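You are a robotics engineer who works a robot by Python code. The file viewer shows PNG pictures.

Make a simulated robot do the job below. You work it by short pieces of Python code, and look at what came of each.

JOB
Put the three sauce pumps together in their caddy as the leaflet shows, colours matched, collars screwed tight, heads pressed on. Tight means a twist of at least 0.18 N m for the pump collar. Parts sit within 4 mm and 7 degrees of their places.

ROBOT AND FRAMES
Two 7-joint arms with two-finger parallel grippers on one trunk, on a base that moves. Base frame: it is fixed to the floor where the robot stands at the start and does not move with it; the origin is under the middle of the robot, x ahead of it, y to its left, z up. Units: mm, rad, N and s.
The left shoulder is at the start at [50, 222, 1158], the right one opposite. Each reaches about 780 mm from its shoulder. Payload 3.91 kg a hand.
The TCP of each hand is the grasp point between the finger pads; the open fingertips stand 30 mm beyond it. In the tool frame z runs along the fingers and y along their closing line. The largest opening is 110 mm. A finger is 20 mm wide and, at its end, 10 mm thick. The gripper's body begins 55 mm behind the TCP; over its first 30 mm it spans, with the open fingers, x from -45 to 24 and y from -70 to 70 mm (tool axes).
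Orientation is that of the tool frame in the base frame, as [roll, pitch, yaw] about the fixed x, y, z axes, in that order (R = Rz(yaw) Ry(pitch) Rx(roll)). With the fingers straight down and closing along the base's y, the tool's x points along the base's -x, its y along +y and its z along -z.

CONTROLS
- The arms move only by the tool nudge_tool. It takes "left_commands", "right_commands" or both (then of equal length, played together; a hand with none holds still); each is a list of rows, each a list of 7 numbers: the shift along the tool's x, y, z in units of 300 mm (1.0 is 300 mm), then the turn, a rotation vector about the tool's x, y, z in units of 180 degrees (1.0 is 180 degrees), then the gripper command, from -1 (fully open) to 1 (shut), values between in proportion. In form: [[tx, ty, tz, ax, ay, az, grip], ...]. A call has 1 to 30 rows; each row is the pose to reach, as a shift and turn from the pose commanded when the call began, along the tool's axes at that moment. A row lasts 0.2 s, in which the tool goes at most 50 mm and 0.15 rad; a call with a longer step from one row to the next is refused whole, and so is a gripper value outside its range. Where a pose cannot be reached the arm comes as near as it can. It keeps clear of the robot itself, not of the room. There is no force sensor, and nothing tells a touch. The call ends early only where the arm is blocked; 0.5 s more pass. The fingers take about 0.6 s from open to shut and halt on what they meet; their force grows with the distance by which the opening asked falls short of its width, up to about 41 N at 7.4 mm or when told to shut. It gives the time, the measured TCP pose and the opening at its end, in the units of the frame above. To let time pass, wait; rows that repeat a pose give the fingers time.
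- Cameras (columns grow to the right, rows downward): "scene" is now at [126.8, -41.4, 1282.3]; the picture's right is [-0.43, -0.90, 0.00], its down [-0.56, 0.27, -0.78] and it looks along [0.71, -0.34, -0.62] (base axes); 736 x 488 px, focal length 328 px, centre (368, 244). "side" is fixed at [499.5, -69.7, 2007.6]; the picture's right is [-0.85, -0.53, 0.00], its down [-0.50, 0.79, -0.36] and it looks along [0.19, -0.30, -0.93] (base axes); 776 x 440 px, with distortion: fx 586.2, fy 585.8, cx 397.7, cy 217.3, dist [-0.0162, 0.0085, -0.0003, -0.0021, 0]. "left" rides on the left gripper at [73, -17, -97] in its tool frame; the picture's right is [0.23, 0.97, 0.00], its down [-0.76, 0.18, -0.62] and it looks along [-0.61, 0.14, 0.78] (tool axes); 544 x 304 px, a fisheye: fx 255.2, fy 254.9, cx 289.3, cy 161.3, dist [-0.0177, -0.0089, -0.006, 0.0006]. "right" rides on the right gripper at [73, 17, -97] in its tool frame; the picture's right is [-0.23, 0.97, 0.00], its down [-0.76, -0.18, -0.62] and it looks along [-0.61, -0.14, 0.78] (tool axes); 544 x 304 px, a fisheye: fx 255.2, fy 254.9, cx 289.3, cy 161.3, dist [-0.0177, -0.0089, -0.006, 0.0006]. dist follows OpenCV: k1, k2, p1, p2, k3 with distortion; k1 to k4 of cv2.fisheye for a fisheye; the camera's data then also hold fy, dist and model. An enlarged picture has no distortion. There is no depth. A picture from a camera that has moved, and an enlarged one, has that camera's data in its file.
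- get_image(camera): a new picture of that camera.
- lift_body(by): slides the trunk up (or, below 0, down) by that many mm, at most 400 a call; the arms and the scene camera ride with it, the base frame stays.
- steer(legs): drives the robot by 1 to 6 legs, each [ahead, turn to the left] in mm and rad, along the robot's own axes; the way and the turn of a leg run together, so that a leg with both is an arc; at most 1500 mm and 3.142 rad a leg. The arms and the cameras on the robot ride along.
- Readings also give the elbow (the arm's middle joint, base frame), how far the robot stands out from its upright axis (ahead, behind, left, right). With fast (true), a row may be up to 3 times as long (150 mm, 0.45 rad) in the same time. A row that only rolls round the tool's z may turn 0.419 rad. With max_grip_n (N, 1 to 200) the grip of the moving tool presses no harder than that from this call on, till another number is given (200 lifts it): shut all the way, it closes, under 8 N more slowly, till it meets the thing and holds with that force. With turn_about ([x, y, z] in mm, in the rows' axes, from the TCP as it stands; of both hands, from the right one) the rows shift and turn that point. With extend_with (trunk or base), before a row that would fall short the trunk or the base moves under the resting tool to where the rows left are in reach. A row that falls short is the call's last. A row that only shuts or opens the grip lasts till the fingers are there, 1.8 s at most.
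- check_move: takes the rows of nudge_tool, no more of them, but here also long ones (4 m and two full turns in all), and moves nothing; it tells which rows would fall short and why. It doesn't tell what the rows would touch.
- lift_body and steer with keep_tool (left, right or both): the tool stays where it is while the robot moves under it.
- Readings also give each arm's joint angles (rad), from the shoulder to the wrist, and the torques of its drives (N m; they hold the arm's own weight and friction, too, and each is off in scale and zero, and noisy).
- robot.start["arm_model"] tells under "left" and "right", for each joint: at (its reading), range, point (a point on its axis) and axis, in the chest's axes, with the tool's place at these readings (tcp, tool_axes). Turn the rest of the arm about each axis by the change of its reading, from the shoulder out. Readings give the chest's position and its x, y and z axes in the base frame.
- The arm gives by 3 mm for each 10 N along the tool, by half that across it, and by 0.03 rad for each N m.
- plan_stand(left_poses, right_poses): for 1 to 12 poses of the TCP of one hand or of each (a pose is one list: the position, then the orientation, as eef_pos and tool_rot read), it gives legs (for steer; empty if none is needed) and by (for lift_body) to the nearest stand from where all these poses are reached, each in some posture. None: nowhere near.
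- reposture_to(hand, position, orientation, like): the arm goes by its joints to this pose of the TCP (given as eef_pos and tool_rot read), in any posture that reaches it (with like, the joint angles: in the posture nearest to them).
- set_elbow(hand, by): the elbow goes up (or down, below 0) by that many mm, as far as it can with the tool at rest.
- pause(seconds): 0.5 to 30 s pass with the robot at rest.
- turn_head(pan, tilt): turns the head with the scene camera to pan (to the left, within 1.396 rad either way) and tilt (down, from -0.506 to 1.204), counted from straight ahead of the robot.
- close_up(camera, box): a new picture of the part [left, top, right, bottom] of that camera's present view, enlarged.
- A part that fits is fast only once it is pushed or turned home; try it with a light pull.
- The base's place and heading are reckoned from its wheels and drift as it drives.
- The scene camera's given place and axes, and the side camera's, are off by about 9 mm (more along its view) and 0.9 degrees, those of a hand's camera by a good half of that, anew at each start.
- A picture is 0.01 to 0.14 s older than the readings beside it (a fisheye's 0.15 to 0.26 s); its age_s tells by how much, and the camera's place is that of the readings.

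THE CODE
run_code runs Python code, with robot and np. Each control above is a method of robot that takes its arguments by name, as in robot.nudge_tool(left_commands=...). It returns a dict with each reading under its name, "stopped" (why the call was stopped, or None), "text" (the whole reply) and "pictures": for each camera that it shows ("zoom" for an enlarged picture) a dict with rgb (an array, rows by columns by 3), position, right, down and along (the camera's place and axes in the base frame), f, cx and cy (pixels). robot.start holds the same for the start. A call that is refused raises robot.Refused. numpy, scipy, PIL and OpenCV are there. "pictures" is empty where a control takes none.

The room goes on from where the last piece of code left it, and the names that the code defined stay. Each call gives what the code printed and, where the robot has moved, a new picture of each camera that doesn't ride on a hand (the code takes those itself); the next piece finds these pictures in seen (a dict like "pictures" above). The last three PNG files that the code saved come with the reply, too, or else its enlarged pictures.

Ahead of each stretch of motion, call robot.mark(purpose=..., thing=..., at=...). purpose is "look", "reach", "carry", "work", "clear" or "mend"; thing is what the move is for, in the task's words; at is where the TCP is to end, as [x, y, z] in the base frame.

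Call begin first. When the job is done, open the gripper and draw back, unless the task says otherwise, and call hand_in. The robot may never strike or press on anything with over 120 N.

Request:
begin()

```text
The code runs in /workdir/runs/start0.
time: 0.0
left_eef_pos: [438.3, -27.2, 1155.2]
left_tool_rot: [-3.141, 0.001, -3.138]
left_grip_width: 109.9
left_joint angles: [1.908, 0.082, -1.401, 1.257, -1.3, 1.854, -1.899]
left_joint torques: [12.01, 1.89, 5.85, -0.29, 0.08, 0.07, 0.03]
left_elbow: [331.8, 226.5, 1258.5]
right_eef_pos: [253.1, -362.0, 1254.3]
right_tool_rot: [-3.141, 0.0, -3.141]
right_grip_width: 110.3
right_joint angles: [0.37, 2.234, 0.222, 1.878, 2.405, -1.894, 0.398]
right_joint torques: [3.96, 11.05, 4.68, -4.57, -0.01, 0.05, -0.06]
right_elbow: [1.6, -456.7, 1340.3]
trunk travel left (down, up): [-400.0, 82.0]
robot x, y, heading: [-0.5, -0.8, -0.004]
stands out: [483.0, 293.0, 293.0, 526.0]
chest position: [0.2, -0.3, 1159.0]
chest axes: [[1.0, 0.0, 0.0], [0.0, 1.0, 0.0], [0.0, 0.0, 1.0]]
head pan, tilt: [-0.445, 0.67]
at 0 s; pictures: scene, side
```

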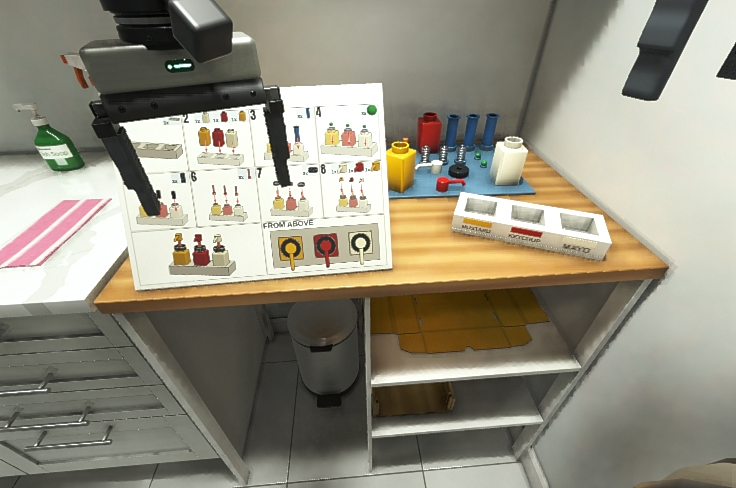

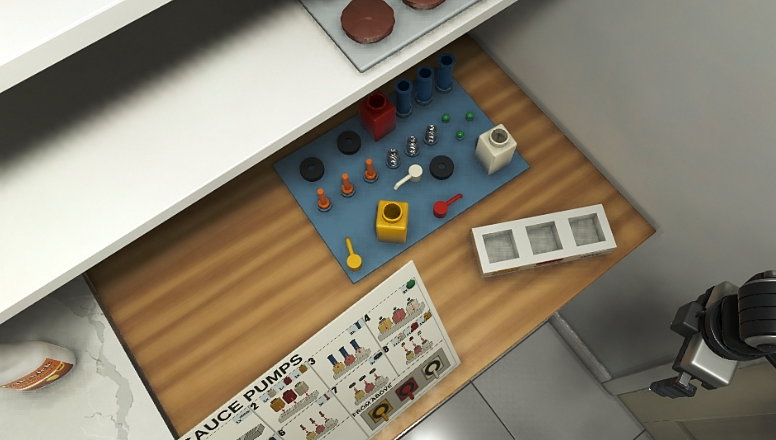

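```python
from PIL import Image
import os
print(robot.start.keys())
print(robot.start['arm_model'])
def save(p,name,scale=1):
    im=Image.fromarray(p['rgb'])
    if scale!=1: im=im.resize((int(im.width*scale),int(im.height*scale)),Image.LANCZOS)
    im.save(name)
r=robot.close_up(camera='scene',box=[110,80,400,295]); z=r['pictures']['zoom']; print(r['text']); print(z['rgb'].shape); save(z,'a.png')
r=robot.close_up(camera='side',box=[170,250,470,440]); z=r['pictures']['zoom']; save(z,'b.png')
r=robot.close_up(camera='side',box=[270,30,540,290]); z=r['pictures']['zoom']; save(z,'c.png')
```

```text
dict_keys(['stopped', 'text', 'time', 'left_eef_pos', 'left_tool_rot', 'left_grip_width', 'left_joint angles', 'left_joint torques', 'left_elbow', 'right_eef_pos', 'right_tool_rot', 'right_grip_width', 'right_joint angles', 'right_joint torques', 'right_elbow', 'trunk travel left (down, up)', 'robot x, y, heading', 'stands out', 'chest position', 'chest axes', 'head pan, tilt', 'pictures', 'arm_model'])
{'left': {'at': [1.90747, 0.08203, -1.40132, 1.25611, -1.30114, 1.85319, -1.89892], 'range': [[-1.15192, 2.96706], [-0.40143, 2.56563], [-2.56563, 2.56563], [0.03491, 2.51327], [-2.86234, 2.86234], [-2.00713, 2.00713], [-3.00197, 3.00197]], 'point': [[50.0, 157.8, 0.0], [50.0, 222.2, 0.0], [134.0, 229.6, 29.4], [330.4, 227.0, 101.7], [376.8, 150.9, 132.5], [437.6, -27.1, 187.1], [437.6, -27.1, 132.1]], 'axis': [[0.0, -1.0, 0.0], [-0.3303, 0.0, 0.9439], [-0.9407, -0.0819, -0.3292], [0.3386, -0.1682, -0.9258], [-0.3106, 0.9088, -0.2787], [0.9463, 0.3233, -0.0004], [0.0004, 0.0002, 1.0]], 'slides': [False, False, False, False, False, False, False], 'tcp': [437.5, -27.2, -2.9], 'tool_axes': [[-1.0, -0.0011, 0.0004], [-0.0011, 1.0, -0.0002], [-0.0004, -0.0002, -1.0]]}, 'right': {'at':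 [0.37036, 2.2342, 0.22183, 1.87815, 2.40559, -1.89316, 0.39846], 'range': [[-1.15192, 2.96706], [-0.40143, 2.56563], [-2.56563, 2.56563], [0.03491, 2.51327], [-2.86234, 2.86234], [-2.00713, 2.00713], [-3.00197, 3.00197]], 'point': [[50.0, -157.8, 0.0], [50.0, -222.2, 0.0], [30.1, -292.6, 51.3], [0.6, -454.0, 181.1], [82.0, -434.3, 224.4], [253.3, -362.4, 286.5], [253.3, -362.4, 231.5]], 'axis': [[0.0, -1.0, 0.0], [-0.9322, 0.0, -0.362], [-0.2229, -0.7879, 0.5741], [-0.4834, 0.6008, 0.6368], [0.8743, 0.3675, 0.317], [0.3875, -0.9219, 0.0], [0.0001, 0.0001, -1.0]], 'slides': [False, False, False, False, False, False, False], 'tcp': [253.3, -362.3, 96.5], 'tool_axes': [[-1.0, 0.0005, -0.0001], [0.0005, 1.0, 0.0001], [0.0001, 0.0001, -1.0]]}}
2.27 times; it has an f, cx and cy of its own
(488, 736, 3)
at 0 s; pictures: a.png, b.png, c.png
```

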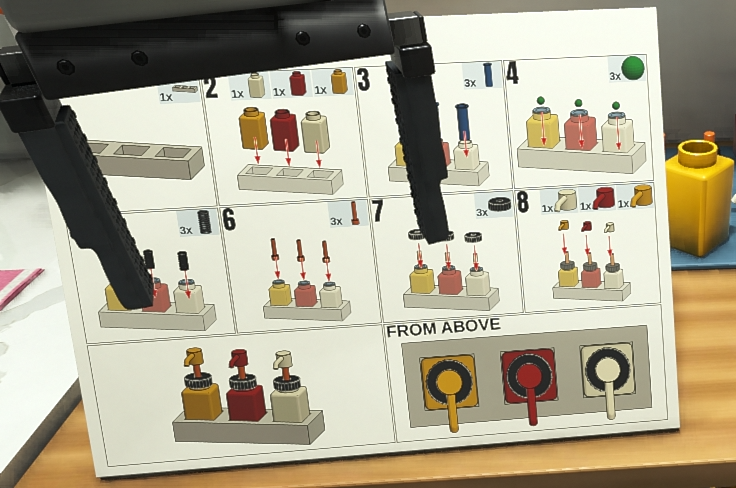

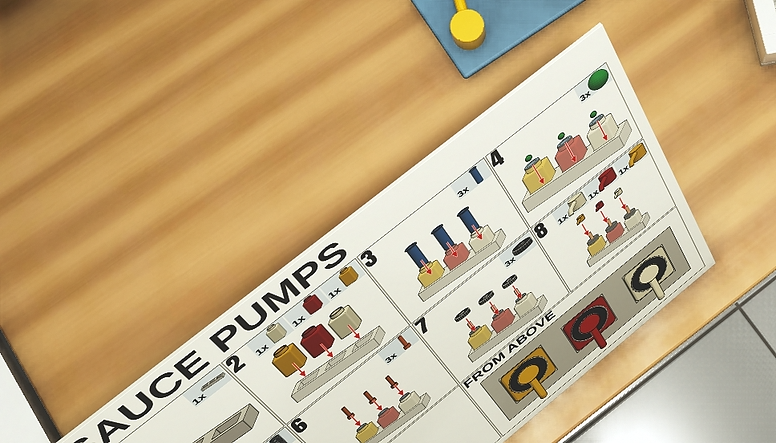

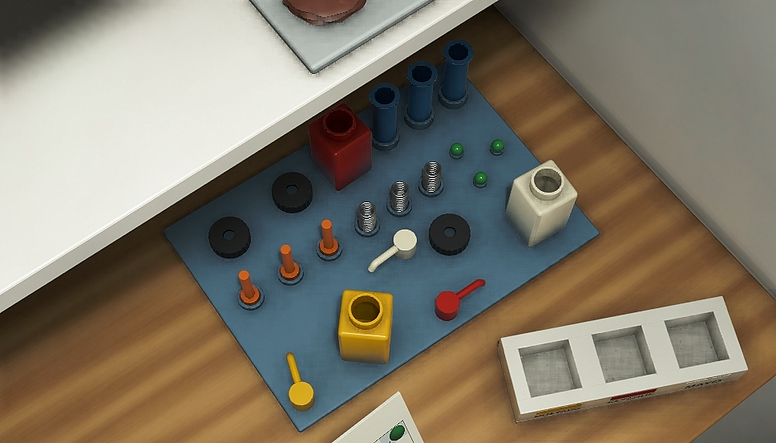

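```python
def cu(cam,box,name):
    r=robot.close_up(camera=cam,box=box); z=r['pictures']['zoom']; save(z,name); return z
z=cu('scene',[260,100,390,185],'a.png')
z=cu('scene',[260,160,390,280],'b.png')
z=cu('scene',[130,165,265,285],'c.png')
```

```text
at 0 s; pictures: a.png, b.png, c.png
```

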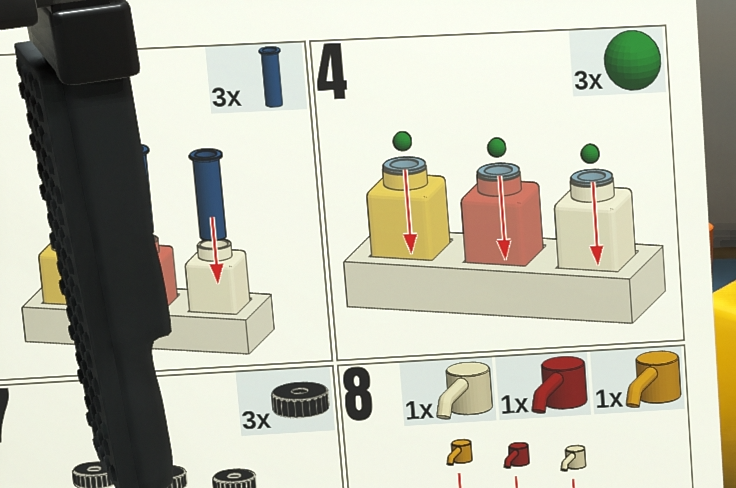

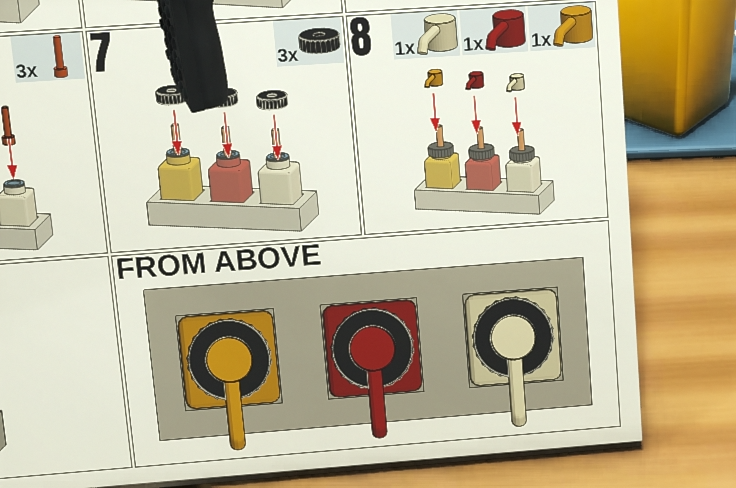

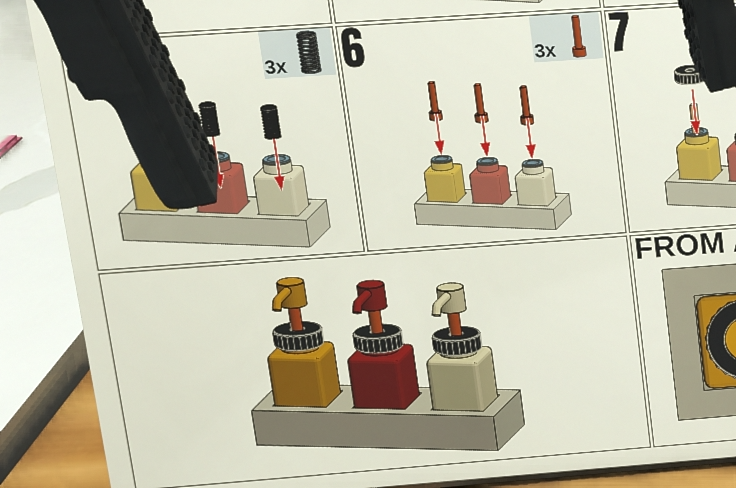

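```python
z=cu('scene',[385,100,540,205],'a.png')
z=cu('scene',[440,180,620,280],'b.png')
z=cu('side',[460,190,630,290],'c.png')
```

```text
at 0 s; pictures: a.png, b.png, c.png
```

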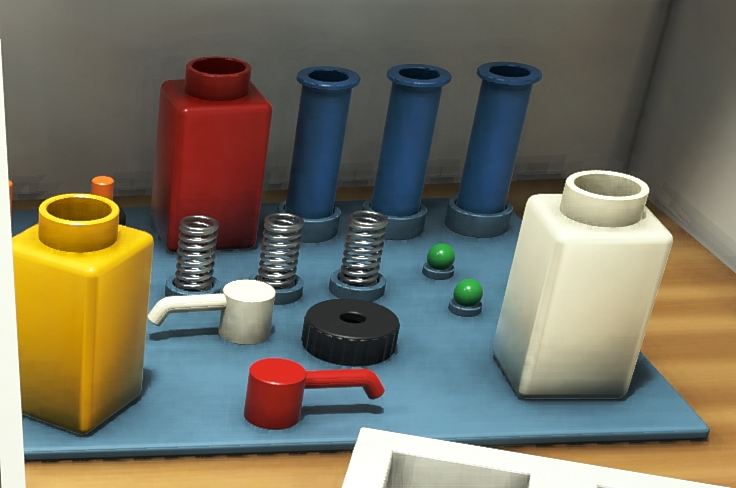

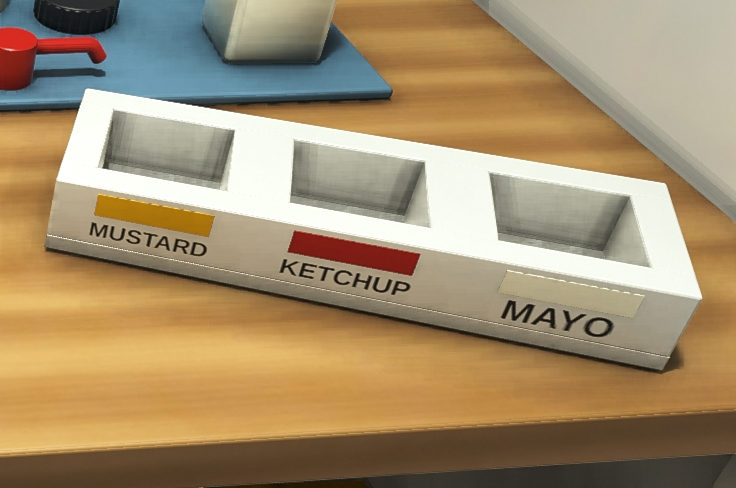

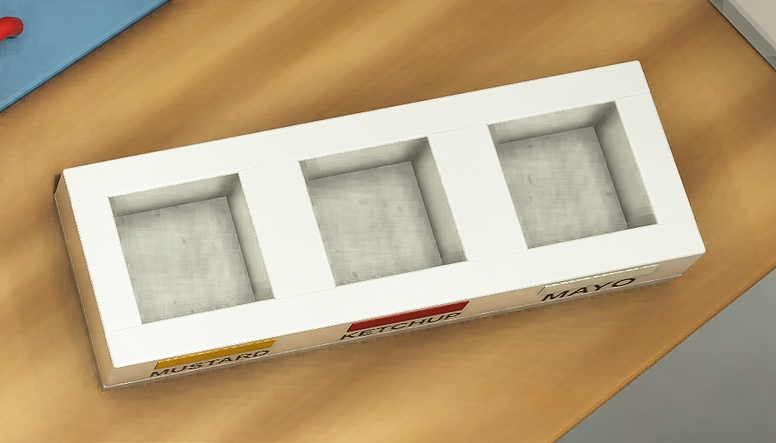

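```python
for c in ['left','right','scene','side']:
    r=robot.get_image(camera=c); p=r['pictures'][c]
    print(c,{k:v for k,v in p.items() if k!='rgb'})
    if c in('left','right'): save(p,c+'.png',2)
```

```text
left {'position': array([ 362.7,  -44.8, 1253.2]), 'right': array([-2.284e-01,  9.736e-01, -2.000e-04]), 'down': array([0.7622, 0.1789, 0.6222]), 'along': array([ 0.6058,  0.1419, -0.7829]), 'f': 255.2, 'cx': 289.3, 'cy': 161.3, 'fy': 254.9, 'dist': array([-0.0177, -0.0089, -0.006 ,  0.0006]), 'model': 'fisheye', 'age_s': 0.176}
right {'position': array([ 178.4, -345.1, 1350.1]), 'right': array([0.2282, 0.9736, 0.0011]), 'down': array([ 0.7611, -0.1791,  0.6234]), 'along': array([ 0.607 , -0.1414, -0.782 ]), 'f': 255.2, 'cx': 289.3, 'cy': 161.3, 'fy': 254.9, 'dist': array([-0.0177, -0.0089, -0.006 ,  0.0006]), 'model': 'fisheye', 'age_s': 0.212}
scene {'position': array([ 126.8,  -41.4, 1282.3]), 'right': array([-0.4305, -0.9026,  0.    ]), 'down': array([-0.5606,  0.2674, -0.7837]), 'along': array([ 0.7074, -0.3374, -0.6211]), 'f': 327.5, 'cx': 368.0, 'cy': 244.0, 'age_s': 0.025}
side {'position': array([ 499.5,  -69.7, 2007.6]), 'right': array([-0.8451, -0.5346,  0.    ]), 'down': array([-0.4994,  0.7894, -0.3571]), 'along': array([ 0.1909, -0.3018, -0.9341]), 'f': 586.2, 'cx': 397.7, 'cy': 217.3, 'fy': 585.8, 'dist': array([-0.0162,  0.0085, -0.0003, -0.0021,  0.    ]), 'model': 'radial', 'age_s': 0.09}
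at 0 s; pictures: left.png, right.png
```

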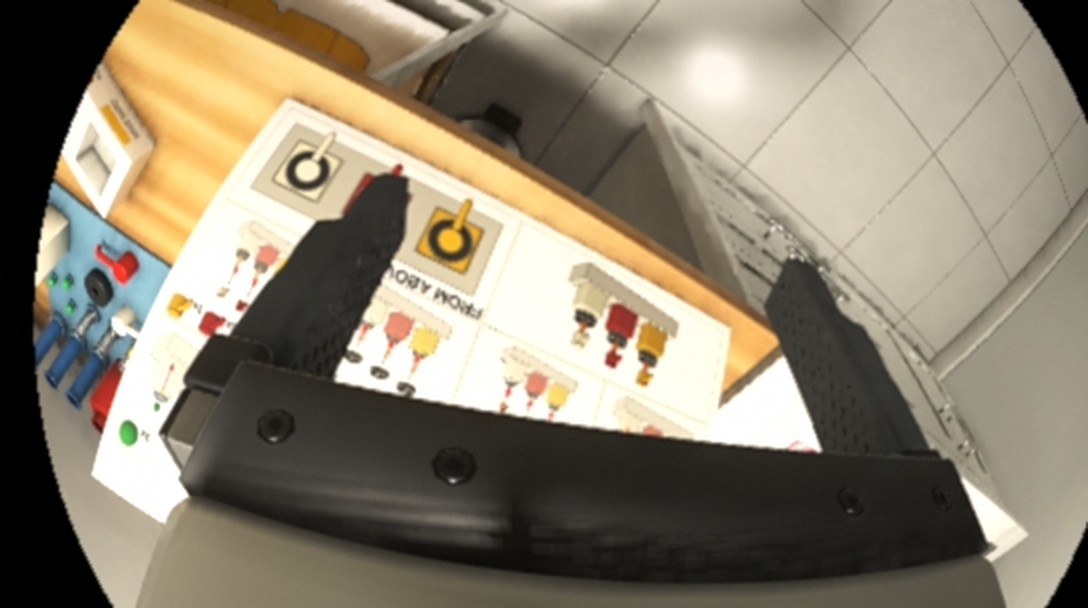

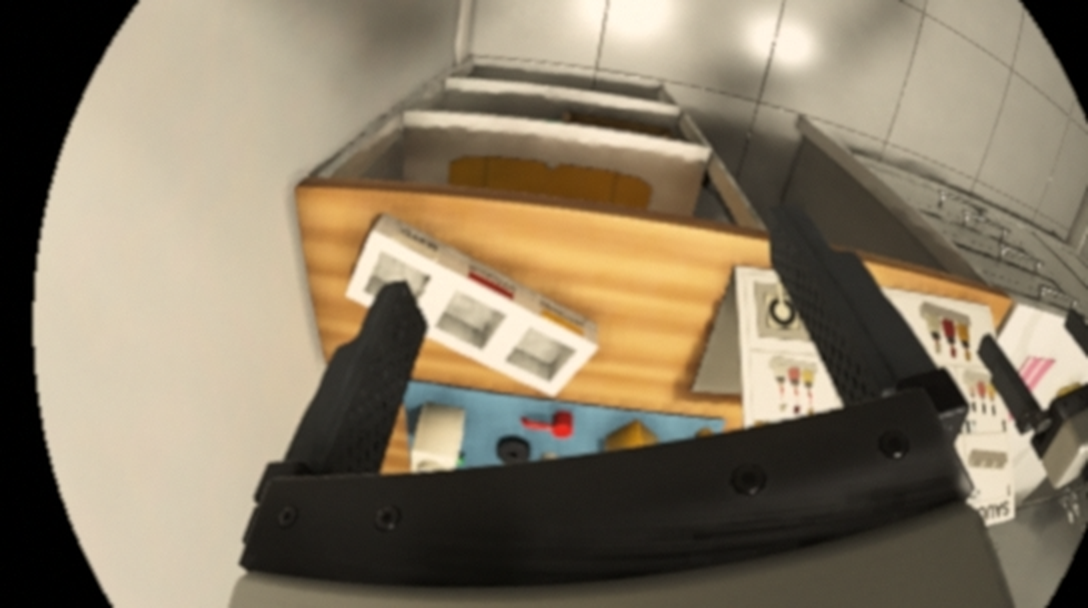

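```python
import cv2, pickle
from scipy.spatial.transform import Rotation as Rot
from scipy.optimize import least_squares
from PIL import ImageDraw
np.set_printoptions(precision=2,suppress=True,linewidth=160)
def camR(p):
    R=np.array([p['right'],p['down'],p['along']],float).T
    U,S,Vt=np.linalg.svd(R); return U@Vt
def ray(p,u,v):
    fy=p.get('fy',p['f'])
    if p.get('model')=='fisheye':
        xd=(u-p['cx'])/p['f']; yd=(v-p['cy'])/fy; td=np.hypot(xd,yd); t=td; k=p['dist']
        for i in range(20):
            t=td/(1+k[0]*t**2+k[1]*t**4+k[2]*t**6+k[3]*t**8)
        d=np.array([np.sin(t)*xd/max(td,1e-9),np.sin(t)*yd/max(td,1e-9),np.cos(t)])
    elif p.get('model')=='radial':
        K=np.array([[p['f'],0,p['cx']],[0,fy,p['cy']],[0,0,1]])
        q=cv2.undistortPoints(np.array([[[u,v]]],float),K,np.array(p['dist'])).ravel(); d=np.array([q[0],q[1],1])
    else: d=np.array([(u-p['cx'])/p['f'],(v-p['cy'])/fy,1])
    d=camR(p)@d
    return np.array(p['position'],float), d/np.linalg.norm(d)
def proj(p,X):
    X=np.atleast_2d(np.array(X,float)); q=(X-p['position'])@camR(p); fy=p.get('fy',p['f'])
    if p.get('model')=='fisheye':
        r=np.hypot(q[:,0],q[:,1]); t=np.arctan2(r,q[:,2]); k=p['dist']
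        td=t*(1+k[0]*t**2+k[1]*t**4+k[2]*t**6+k[3]*t**8)
        x=td*q[:,0]/np.maximum(r,1e-9); y=td*q[:,1]/np.maximum(r,1e-9)
    else:
        x=q[:,0]/q[:,2]; y=q[:,1]/q[:,2]
        if p.get('model')=='radial':
            k1,k2,p1,p2,k3=p['dist']; r2=x*x+y*y; f=1+k1*r2+k2*r2**2+k3*r2**3
            x,y=x*f+2*p1*x*y+p2*(r2+2*x*x), y*f+p1*(r2+2*y*y)+2*p2*x*y
    return np.stack([p['cx']+p['f']*x,p['cy']+fy*y],1)
def onz(p,u,v,z):
    o,d=ray(p,u,v); return o+d*(z-o[2])/d[2]
def tri(obs):
    A=np.zeros((3,3)); b=np.zeros(3); rs=[ray(*o) for o in obs]
    for o,d in rs:
        M=np.eye(3)-np.outer(d,d); A+=M; b+=M@o
    X=np.linalg.solve(A,b)
    return X,[round(float(np.linalg.norm(np.cross(X-o,d))),1) for o,d in rs]
Z={}
Z['sc_mat']=cu('scene',[385,100,540,205],'a.png')
Z['sc_cad']=cu('scene',[440,180,620,280],'a.png')
Z['sd_cad']=cu('side',[460,190,630,290],'a.png')
Z['sd_mat']=cu('side',[270,30,540,290],'a.png')
Z['sd_m1']=cu('side',[390,45,535,135],'a.png')
Z['sd_m2']=cu('side',[380,110,535,225],'b.png')
Z['sd_m3']=cu('side',[270,125,420,225],'c.png')
for k,z in Z.items(): print(k,{a:b for a,b in z.items() if a!='rgb'})
```

```text
sc_mat {'position': array([ 126.8,  -41.4, 1282.3]), 'right': array([-0.43, -0.9 ,  0.  ]), 'down': array([-0.56,  0.27, -0.78]), 'along': array([ 0.71, -0.34, -0.62]), 'f': 1522.0, 'cx': -71.2, 'cy': 669.3, 'age_s': 0.025}
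sc_cad {'position': array([ 126.8,  -41.4, 1282.3]), 'right': array([-0.43, -0.9 ,  0.  ]), 'down': array([-0.56,  0.27, -0.78]), 'along': array([ 0.71, -0.34, -0.62]), 'f': 1339.0, 'cx': -294.4, 'cy': 301.2, 'age_s': 0.025}
sd_cad {'position': array([ 499.5,  -69.7, 2007.6]), 'right': array([-0.85, -0.53,  0.  ]), 'down': array([-0.5 ,  0.79, -0.36]), 'along': array([ 0.19, -0.3 , -0.93]), 'f': 2581.2, 'cx': -263.5, 'cy': 120.5, 'age_s': 0.09}
sd_mat {'position': array([ 499.5,  -69.7, 2007.6]), 'right': array([-0.85, -0.53,  0.  ]), 'down': array([-0.5 ,  0.79, -0.36]), 'along': array([ 0.19, -0.3 , -0.93]), 'f': 994.0, 'cx': 374.9, 'cy': 318.7, 'age_s': 0.09}
sd_m1 {'position': array([ 499.5,  -69.7, 2007.6]), 'right': array([-0.85, -0.53,  0.  ]), 'down': array([-0.5 ,  0.79, -0.36]), 'along': array([ 0.19, -0.3 , -0.93]), 'f': 2866.6, 'cx': 69.6, 'cy': 845.3, 'age_s': 0.09}
sd_m2 {'position': array([ 499.5,  -69.7, 2007.6]), 'right': array([-0.85, -0.53,  0.  ]), 'down': array([-0.5 ,  0.79, -0.36]), 'along': array([ 0.19, -0.3 , -0.93]), 'f': 2249.7, 'cx': 157.6, 'cy': 412.9, 'age_s': 0.09}
sd_m3 {'position': array([ 499.5,  -69.7, 2007.6]), 'right': array([-0.85, -0.53,  0.  ]), 'down': array([-0.5 ,  0.79, -0.36]), 'along': array([ 0.19, -0.3 , -0.93]), 'f': 2591.8, 'cx': 620.7, 'cy': 408.4, 'age_s': 0.09}
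at 0 s; pictures: a.png, b.png, c.png
```

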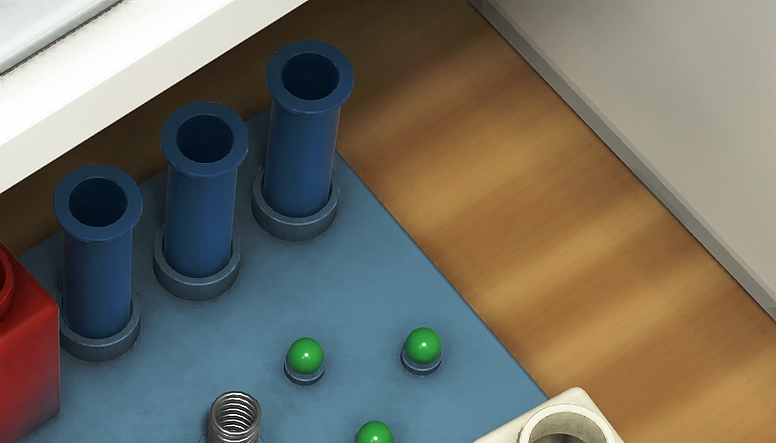

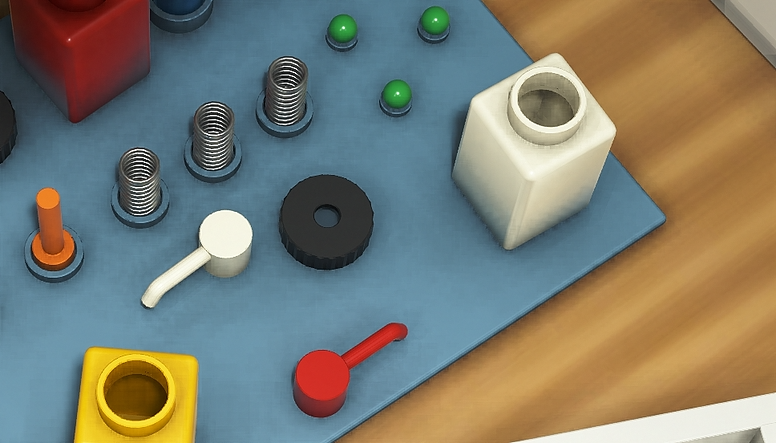

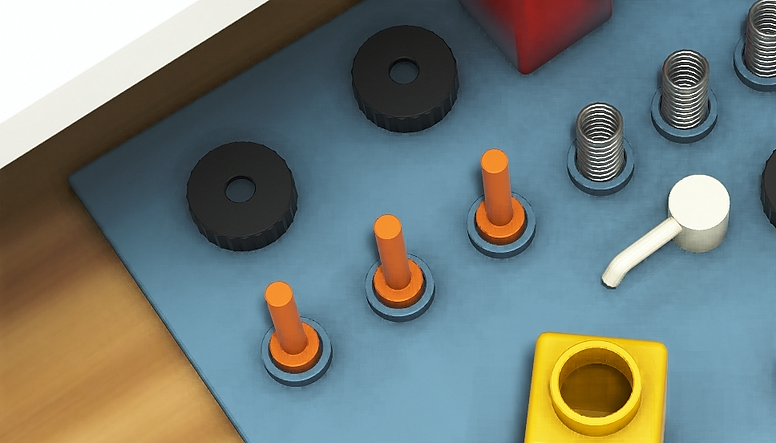

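```python
S0=robot.start['pictures']
pairs={
'bar1':(('sc_mat',328,76),('sd_m1',98,202)),
'bar2':(('sc_mat',419,75),('sd_m1',205,138)),
'bar3':(('sc_mat',510,72),('sd_m1',310,76)),
'redneck':(('sc_mat',218,66),('sd_mat',339,121)),
'whneck':(('sc_mat',607,184),('sd_m2',547,99)),
'yneck':(('sc_mat',78,208),('sd_m2',135,387)),
'ballA':(('sc_mat',441,256),('sd_m2',343,28)),
'ballC':(('sc_mat',468,292),('sd_m2',397,94)),
'whead':(('sc_mat',249,290),('sd_m2',226,233)),
'rhead':(('sc_mat',276,370),('sd_m2',322,374)),
'collar':(('sc_mat',351,318),('sd_m2',327,215)),
'matc':(('sc_mat',708,431),('sd_m2',665,217)),
'sp1':(('sc_mat',198,221),('sd_m2',139,166)),
'sp2':(('sc_mat',282,219),('sd_m2',214,120)),
'sp3':(('sc_mat',368,216),('sd_m2',288,74)),
'pl3':(('sc_mat',102,180),('sd_m2',49,200)),
'cBL':(('sc_cad',85,89),('sd_cad',63,170)),
'cBR':(('sc_cad',666,183),('sd_cad',639,60)),
'cFR':(('sc_cad',702,297),('sd_cad',705,251)),
'cFL':(('sc_cad',56,181),('sd_cad',113,367)),
'cFLb':(('sc_cad',46,248),('sd_cad',105,389)),
}
T0={}
for k,v in pairs.items():
    X,e=tri([(Z[a],b,c) for a,b,c in v]); T0[k]=X; print(k,X,e)
for k,a,b in [('leafTR',(383,83),(413,261)),('leafBR',(392,268),(461,366)),('deskFR',(668,267),(657,231)),('deskBR',(527,146),(470,35))]:
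    print(k,tri([(S0['scene'],*a),(S0['side'],*b)]))
```

```text
bar1 [ 845.57 -640.04 1003.25] [0.9, 0.9]
bar2 [ 824.82 -689.84 1003.04] [0.6, 0.6]
bar3 [ 803.32 -738.57 1004.28] [0.5, 0.5]
redneck [ 869.64 -578.71 1010.24] [1.2, 1.2]
whneck [ 627.8  -636.4  1014.45] [0.1, 0.1]
yneck [ 718.8  -398.84 1010.41] [1.7, 1.7]
ballA [ 755.72 -668.05  923.11] [1.0, 1.0]
ballC [ 709.67 -647.82  923.83] [1.0, 1.0]
whead [ 741.43 -522.01  936.46] [1.6, 1.6]
rhead [ 657.72 -479.56  937.8 ] [1.3, 1.3]
collar [ 703.7  -562.51  928.36] [0.9, 0.9]
matc [ 552.64 -664.92  913.01] [0.1, 0.1]
sp1 [ 796.16 -523.28  954.32] [1.7, 1.7]
sp2 [ 777.34 -566.5   954.91] [1.2, 1.2]
sp3 [ 758.35 -610.35  955.93] [1.1, 1.1]
pl3 [ 817.68 -472.53  978.19] [2.0, 2.0]
cBL [ 582.95 -470.12  946.27] [0.9, 0.9]
cBR [ 394.65 -647.27  951.61] [1.4, 1.4]
cFR [ 333.01 -580.91  952.87] [1.5, 1.5]
cFL [ 520.64 -404.53  946.32] [1.3, 1.3]
cFLb [ 519.58 -405.57  908.99] [1.2, 1.2]
leafTR (array([ 614.39, -297.43, 1162.78]), [2.0, 2.0])
leafBR (array([ 468.34, -242.83,  918.39]), [4.5, 4.5])
deskFR (array([ 274.15, -672.75,  912.15]), [3.9, 3.9])
deskBR (array([ 825.4 , -922.33,  877.94]), [10.6, 10.6])
at 0 s; pictures: none, as the robot has not moved
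```

```python
robot.mark(purpose='look',thing='shelf and wall above the sauce pump parts',at=[253,-362,1254])
r=robot.turn_head(pan=-0.80,tilt=0.25)
print(r['text'])
P1=robot.get_image(camera='scene')['pictures']['scene']; save(P1,'a.png',1.5)
print({k:v for k,v in P1.items() if k!='rgb'})
```

```text
time: 1.3
left_eef_pos: [438.3, -27.2, 1155.1]
left_tool_rot: [-3.141, 0.001, -3.138]
left_grip_width: 109.9
left_joint angles: [1.908, 0.082, -1.401, 1.257, -1.3, 1.854, -1.899]
left_joint torques: [12.33, 1.92, 6.25, -0.37, 0.02, 0.09, 0.07]
left_elbow: [331.8, 226.5, 1258.5]
right_eef_pos: [253.1, -362.0, 1254.3]
right_tool_rot: [-3.141, 0.0, -3.141]
right_grip_width: 110.3
right_joint angles: [0.37, 2.234, 0.222, 1.878, 2.405, -1.894, 0.398]
right_joint torques: [3.9, 10.97, 4.69, -4.59, -0.01, 0.05, -0.07]
right_elbow: [1.6, -456.7, 1340.3]
trunk travel left (down, up): [-400.0, 82.0]
robot x, y, heading: [-0.5, -0.8, -0.004]
stands out: [483.0, 293.0, 293.0, 526.0]
chest position: [0.2, -0.3, 1159.0]
chest axes: [[1.0, 0.0, 0.0], [0.0, 1.0, 0.0], [0.0, 0.0, 1.0]]
head pan, tilt: [-0.801, 0.25]
{'position': array([ 113.7,  -75.9, 1325.4]), 'right': array([-0.72, -0.7 ,  0.  ]), 'down': array([-0.17,  0.18, -0.97]), 'along': array([ 0.68, -0.7 , -0.25]), 'f': 327.5, 'cx': 368.0, 'cy': 244.0, 'age_s': 0.041}
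at 1 s; pictures: scene, side, a.png
```

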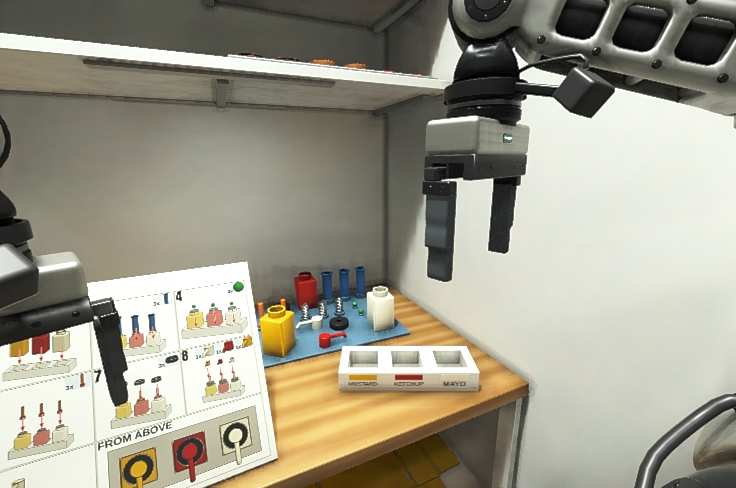

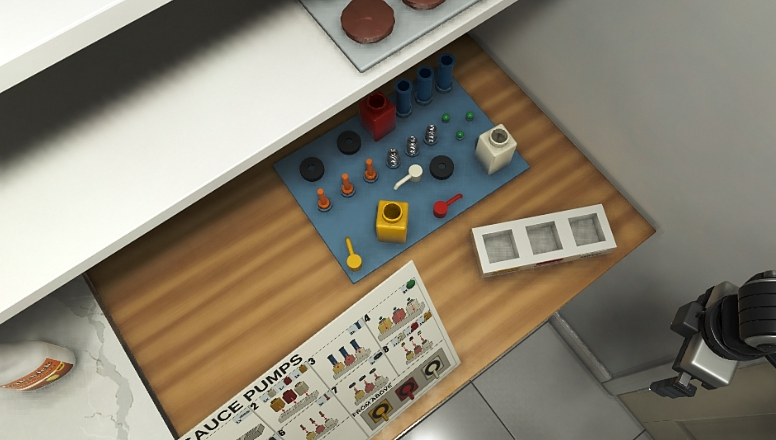

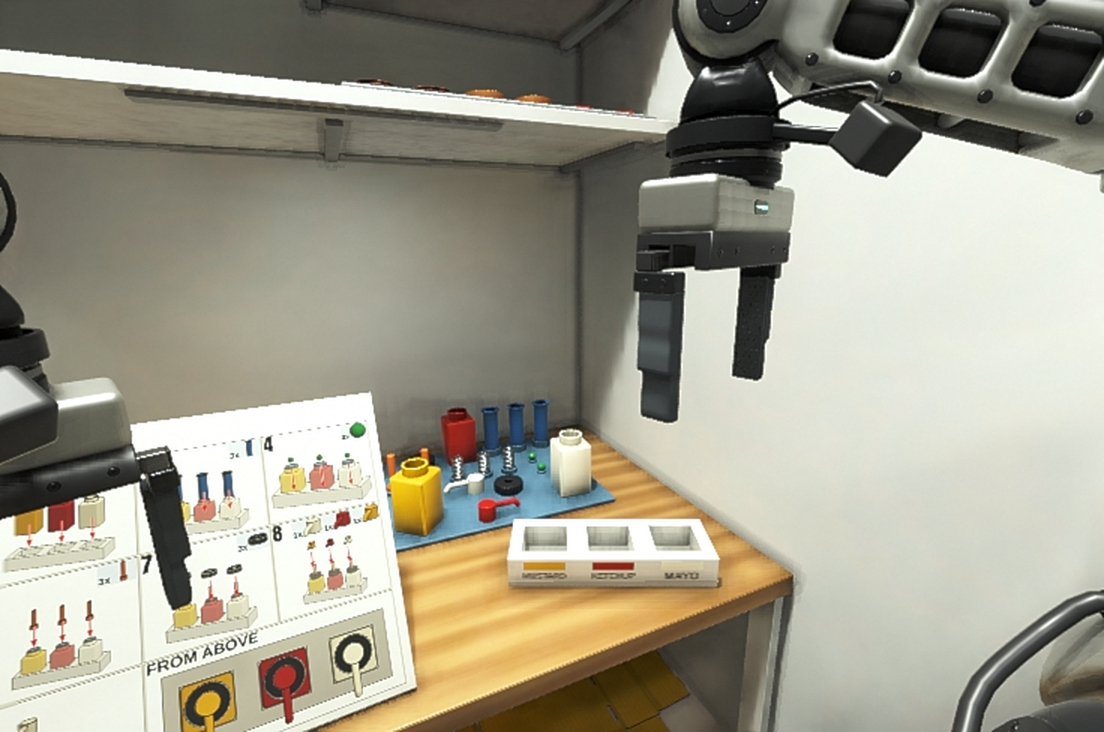

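```python
print('tray corner',tri([(P1,227.5,54.5),(S0['side'],362,71)]))
a=onz(S0['scene'],96,300,911); b=onz(S0['scene'],668,267,911); print(a,b)
a2=onz(S0['side'],657,231,911); b2=onz(S0['side'],372,438,911); c2=onz(S0['side'],470,35,911); print(a2,b2,c2)
d=a-b; print(np.degrees(np.arctan2(d[1],d[0]))-90); d=b2-a2; print(np.degrees(np.arctan2(d[1],d[0]))-90); d=c2-a2; print(np.degrees(np.arctan2(d[1],d[0])))
th=np.radians(-23.4); U=np.array([np.cos(th),np.sin(th),0]); V=np.array([-np.sin(th),np.cos(th),0])
def uv(X): return np.array([X@U,X@V,X[2]])
T0['pl1']=onz(Z['sd_m3'],279,293,978); T0['pl2']=onz(Z['sd_m3'],388,226,978)
T0['col1']=onz(Z['sd_m3'],240,189,928); T0['col2']=onz(Z['sd_m3'],404,71,928)
T0['ballB']=onz(Z['sd_m2'],435,20,923.5); T0['yhead']=onz(Z['sd_mat'],301,395,937)
T0['yspout']=onz(Z['sd_mat'],290,354,925)
T0['leafTR']=np.array([ 614.39, -297.43, 1162.78]); T0['leafBR']=np.array([ 468.34, -242.83,  918.39]); T0['deskFR']=a2; T0['deskFL']=a; T0['deskBR']=c2
for k,X in T0.items(): print(k,X,uv(X))
for u,v in [(0,319),(517,0)]:
    print('shelf edge',uv(onz(S0['side'],u,v,1480)))
```

```text
tray corner (array([ 719.04, -352.36, 1500.25]), [2.5, 2.5])
[603.31 183.79 911.  ] [ 277.08 -670.39  911.  ]
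[ 270.48 -675.92  911.  ] [539.71 -49.56 911.  ] [ 822.   -888.24  911.  ]
-20.903049724840272
-23.259491249268805
-21.055136930250256
bar1 [ 845.57 -640.04 1003.25] [1030.21 -251.58 1003.25]
bar2 [ 824.82 -689.84 1003.04] [1030.95 -305.53 1003.04]
bar3 [ 803.32 -738.57 1004.28] [1030.57 -358.79 1004.28]
redneck [ 869.64 -578.71 1010.24] [1027.95 -185.74 1010.24]
whneck [ 627.8  -636.4  1014.45] [ 828.91 -334.73 1014.45]
yneck [ 718.8  -398.84 1010.41] [ 818.08  -80.57 1010.41]
ballA [ 755.72 -668.05  923.11] [ 958.88 -312.98  923.11]
ballC [ 709.67 -647.82  923.83] [ 908.59 -312.7   923.83]
whead [ 741.43 -522.01  936.46] [ 887.77 -184.62  936.46]
rhead [ 657.72 -479.56  937.8 ] [ 794.09 -178.91  937.8 ]
collar [ 703.7  -562.51  928.36] [ 869.23 -236.78  928.36]
matc [ 552.64 -664.92  913.01] [ 771.26 -390.76  913.01]
sp1 [ 796.16 -523.28  954.32] [ 938.5  -164.05  954.32]
sp2 [ 777.34 -566.5   954.91] [ 938.39 -211.19  954.91]
sp3 [ 758.35 -610.35  955.93] [ 938.38 -258.97  955.93]
pl3 [ 817.68 -472.53  978.19] [ 938.1  -108.92  978.19]
cBL [ 582.95 -470.12  946.27] [ 721.71 -199.94  946.27]
cBR [ 394.65 -647.27  951.61] [ 619.25 -437.3   951.61]
cFR [ 333.01 -580.91  952.87] [ 536.33 -400.88  952.87]
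cFL [ 520.64 -404.53  946.32] [ 638.48 -164.48  946.32]
cFLb [ 519.58 -405.57  908.99] [ 637.92 -165.86  908.99]
pl1 [ 863.43 -368.48  978.  ] [938.76   4.73 978.  ]
pl2 [ 841.49 -420.1   978.  ] [939.13 -51.35 978.  ]
col1 [ 926.28 -416.18  928.  ] [1015.39  -14.08  928.  ]
col2 [ 896.71 -507.39  928.  ] [1024.47 -109.53  928.  ]
ballB [ 715.78 -698.45  923.5 ] [ 934.29 -356.74  923.5 ]
yhead [ 739.34 -294.01  937.  ] [795.3  23.8 937. ]
yspout [ 780.05 -330.51  925.  ] [847.16   6.46 925.  ]
leafTR [ 614.39 -297.43 1162.78] [ 681.98  -28.96 1162.78]
leafBR [ 468.34 -242.83  918.39] [526.26 -36.86 918.39]
deskFR [ 270.48 -675.92  911.  ] [ 516.68 -512.91  911.  ]
deskFL [603.31 183.79 911.  ] [480.7  408.27 911.  ]
deskBR [ 822.   -888.24  911.  ] [1107.16 -488.73  911.  ]
shelf edge [ 773.8   373.79 1480.  ]
shelf edge [ 793.64 -238.28 1480.  ]
at 1 s; pictures: none, as the robot has not moved
```

```python
AM=robot.start['arm_model']['right']
q0=np.array(AM['at']); AX=np.array(AM['axis']); AX/=np.linalg.norm(AX,axis=1)[:,None]; PT=np.array(AM['point']); QR=np.array(AM['range'])
TCP0=np.array(AM['tcp']); R0=Rot.from_matrix(np.array(AM['tool_axes']).T).as_matrix()
def rotm(a,t):
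    K=np.array([[0,-a[2],a[1]],[a[2],0,-a[0]],[-a[1],a[0],0]]); return np.eye(3)+np.sin(t)*K+(1-np.cos(t))*K@K
def fk(q):
    R=np.eye(3); t=np.zeros(3); pts=[]; axs=[]
    for i in range(7):
        pts.append(R@PT[i]+t); axs.append(R@AX[i])
        Ri=rotm(AX[i],q[i]-q0[i]); t=R@(PT[i]-Ri@PT[i])+t; R=R@Ri
    return R@TCP0+t,R@R0,np.array(pts),np.array(axs)
p,R,pts,axs=fk(np.zeros(7)); print(p,R,pts,axs,sep='\n')
def xy(u,v,z): return U*u+V*v+np.array([0,0,z])
def toolR(az,tilt,roll=0):
    # az: heading (deg, base frame) of the tool's x when vertical; tilt (deg): fingers lean toward az; roll about own z
    a=np.radians(az); t=np.radians(tilt); h=np.array([np.cos(a),np.sin(a),0]); up=np.array([0,0,1.])
    z=h*np.sin(t)-up*np.cos(t); x=h*np.cos(t)+up*np.sin(t); y=np.cross(z,x)
    return np.array([x,y,z]).T@rotm([0,0,1],np.radians(roll))
def rpy(R): return list(Rot.from_matrix(R).as_euler('xyz'))
for tilt in (0,15,30):
    poses=[list(T0[k]+[0,0,10])+rpy(toolR(-23,tilt)) for k in ['bar3','col1','col2','ballA']]+[list(xy(630,-300,1050))+rpy(toolR(-23,0))]
    try: print(tilt,robot.plan_stand(right_poses=poses)['text'])
    except Exception as e: print(e)
r=robot.check_move(right_commands=[[-0.5,0,0.3,0,0,0,-1],[-1.0,0,0.6,0,0,0,-1]]); print(r)
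```

```text
[  49.96 -222.27 -775.62]
[[-1. -0. -0.]
 [-0.  1. -0.]
 [ 0. -0. -1.]]
[[  50.   -157.8     0.  ]
 [  50.   -222.2     0.  ]
 [  50.02 -222.2   -89.35]
 [  70.   -222.17 -297.61]
 [  50.   -222.23 -389.74]
 [  50.   -222.35 -585.62]
 [  49.99 -222.35 -640.62]]
[[ 0. -1.  0.]
 [-1.  0. -0.]
 [ 0. -0. -1.]
 [-0. -1.  0.]
 [-0. -0. -1.]
 [-0. -1.  0.]
 [-0. -0. -1.]]
0 legs: None
by: None
15 legs: None
by: None
30 legs: None
by: None
{'stopped': None, 'text': 'every row is in reach', 'every row is in reach': '', 'pictures': {}}
at 1 s; pictures: scene, side
```

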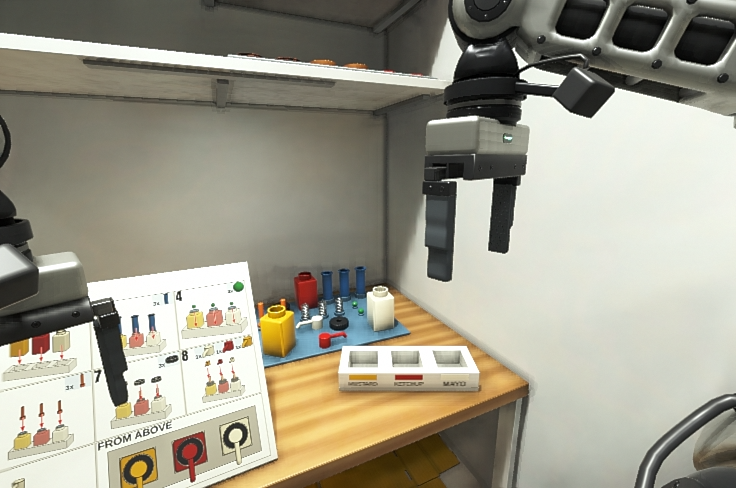

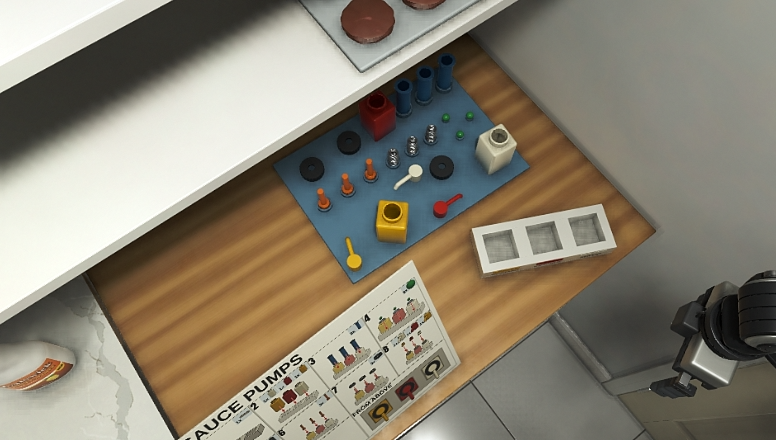

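```python
def legs_end(legs,x=0,y=0,h=0):
    for d,t in legs:
        if abs(t)<1e-9: x+=d*np.cos(h); y+=d*np.sin(h)
        else:
            r=d/t; x+=r*(np.sin(h+t)-np.sin(h)); y+=-r*(np.cos(h+t)-np.cos(h))
        h+=t
    return x,y,h
for k in ['rhead','ballC','sp2','bar3','col1','col2']:
  for tilt in (0,20,35,50):
    poses=[list(T0[k]+[0,0,10])+rpy(toolR(-23,tilt))]
    r=robot.plan_stand(right_poses=poses)
    if r['legs'] is None: print(k,tilt,None); continue
    x,y,h=legs_end(r['legs']); print(k,tilt,r['legs'],r['by'],uv(np.array([x,y,0]))[:2],round(np.degrees(h)+23.4,1))
```

```text
rhead 0 [[0.0, -0.785], [212.1, 0.0], [0.0, 0.785]] 0.0 [197.24 -78.  ] 23.4
rhead 20 [[150.0, 0.0]] 0.0 [137.66  59.57] 23.4
rhead 35 [[0.0, -0.785], [106.1, 0.0], [0.0, 0.785]] 0.0 [ 98.66 -39.02] 23.4
rhead 50 [[75.0, 0.0]] 0.0 [68.83 29.79] 23.4
ballC 0 [[0.0, -0.785], [212.1, 0.0], [0.0, 1.309]] 0.0 [197.24 -78.  ] 53.4
ballC 20 [[0.0, -0.785], [212.1, 0.0], [0.0, 1.309]] 0.0 [197.24 -78.  ] 53.4
ballC 35 [[0.0, -0.785], [212.1, 0.0], [0.0, 0.785]] 0.0 [197.24 -78.  ] 23.4
ballC 50 [[0.0, -0.785], [212.1, 0.0], [0.0, 0.785]] 0.0 [197.24 -78.  ] 23.4
sp2 0 [[0.0, -0.785], [212.1, 0.0], [0.0, 1.309]] 0.0 [197.24 -78.  ] 53.4
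sp2 20 [[0.0, -0.785], [212.1, 0.0], [0.0, 1.309]] 0.0 [197.24 -78.  ] 53.4
sp2 35 [[0.0, -0.785], [212.1, 0.0], [0.0, 1.047]] 0.0 [197.24 -78.  ] 38.4
sp2 50 [[0.0, -0.785], [212.1, 0.0], [0.0, 0.785]] 0.0 [197.24 -78.  ] 23.4
bar3 0 None
bar3 20 None
bar3 35 [[0.0, -0.785], [212.1, 0.0], [0.0, 1.309]] 0.0 [197.24 -78.  ] 53.4
bar3 50 [[0.0, -0.785], [212.1, 0.0], [0.0, 1.309]] 0.0 [197.24 -78.  ] 53.4
col1 0 None
col1 20 [[0.0, 0.244], [309.2, 0.0], [0.0, 0.279]] 0.0 [245.7  187.72] 53.4
col1 35 [[0.0, 0.244], [309.2, 0.0], [0.0, 0.279]] 0.0 [245.7  187.72] 53.4
col1 50 [[0.0, 0.244], [309.2, 0.0], [0.0, 0.017]] 0.0 [245.7  187.72] 38.4
col2 0 None
col2 20 [[0.0, 0.244], [309.2, 0.0], [0.0, 0.279]] 0.0 [245.7  187.72] 53.4
col2 35 [[225.0, 0.0], [0.0, 0.524]] 0.0 [206.49  89.36] 53.4
col2 50 [[0.0, -0.785], [212.1, 0.0], [0.0, 1.309]] -100.0 [197.24 -78.  ] 53.4
at 1 s; pictures: scene, side
```

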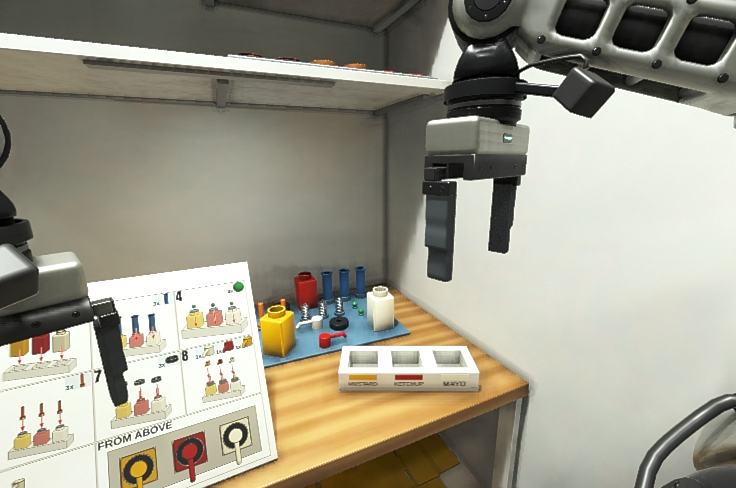

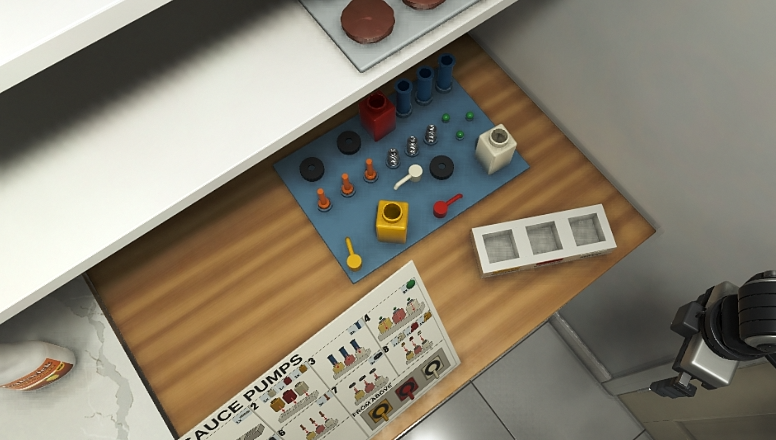

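```python
save(S0['scene'],'a.png',2)
for n,(u,v) in dict(div=(372,472),rp=(516,458),lp=(243,484),bin=(328,404)).items(): print(n,uv(onz(S0['scene'],u,v,0)))
for n,(u,v) in dict(sideDivTop=(553,317),sideFoot=(606,381)).items(): print(n,uv(onz(S0['side'],u,v,0)))
def plane_u(p,px,py,u):
    o,d=ray(p,px,py); return uv(o+d*(u-o@U)/(d@U))
for px in [(366,300),(369,384),(372,437),(372,472),(578,372),(542,422),(116,316),(243,484),(650,281)]: print(px,plane_u(S0['scene'],*px,530))
```

```text
div [518.19 -15.19   0.  ]
rp [ 541.38 -514.31    0.  ]
lp [500.01 408.6    0.  ]
bin [751.53 145.79   0.  ]
sideDivTop [ 513.44 -533.47    0.  ]
sideFoot [ 247.33 -542.48    0.  ]
(366, 300) [530.     1.39 839.47]
(369, 384) [530.    -4.54 548.82]
(372, 437) [530.   -13.83 250.72]
(372, 472) [530.   -16.03 -39.31]
(578, 372) [ 530.   -495.03  569.97]
(542, 422) [ 530.   -497.44  306.93]
(116, 316) [530.   450.93 815.39]
(243, 484) [ 530.    440.96 -104.72]
(650, 281) [ 530.   -504.35  868.72]
at 1 s; pictures: a.png
```

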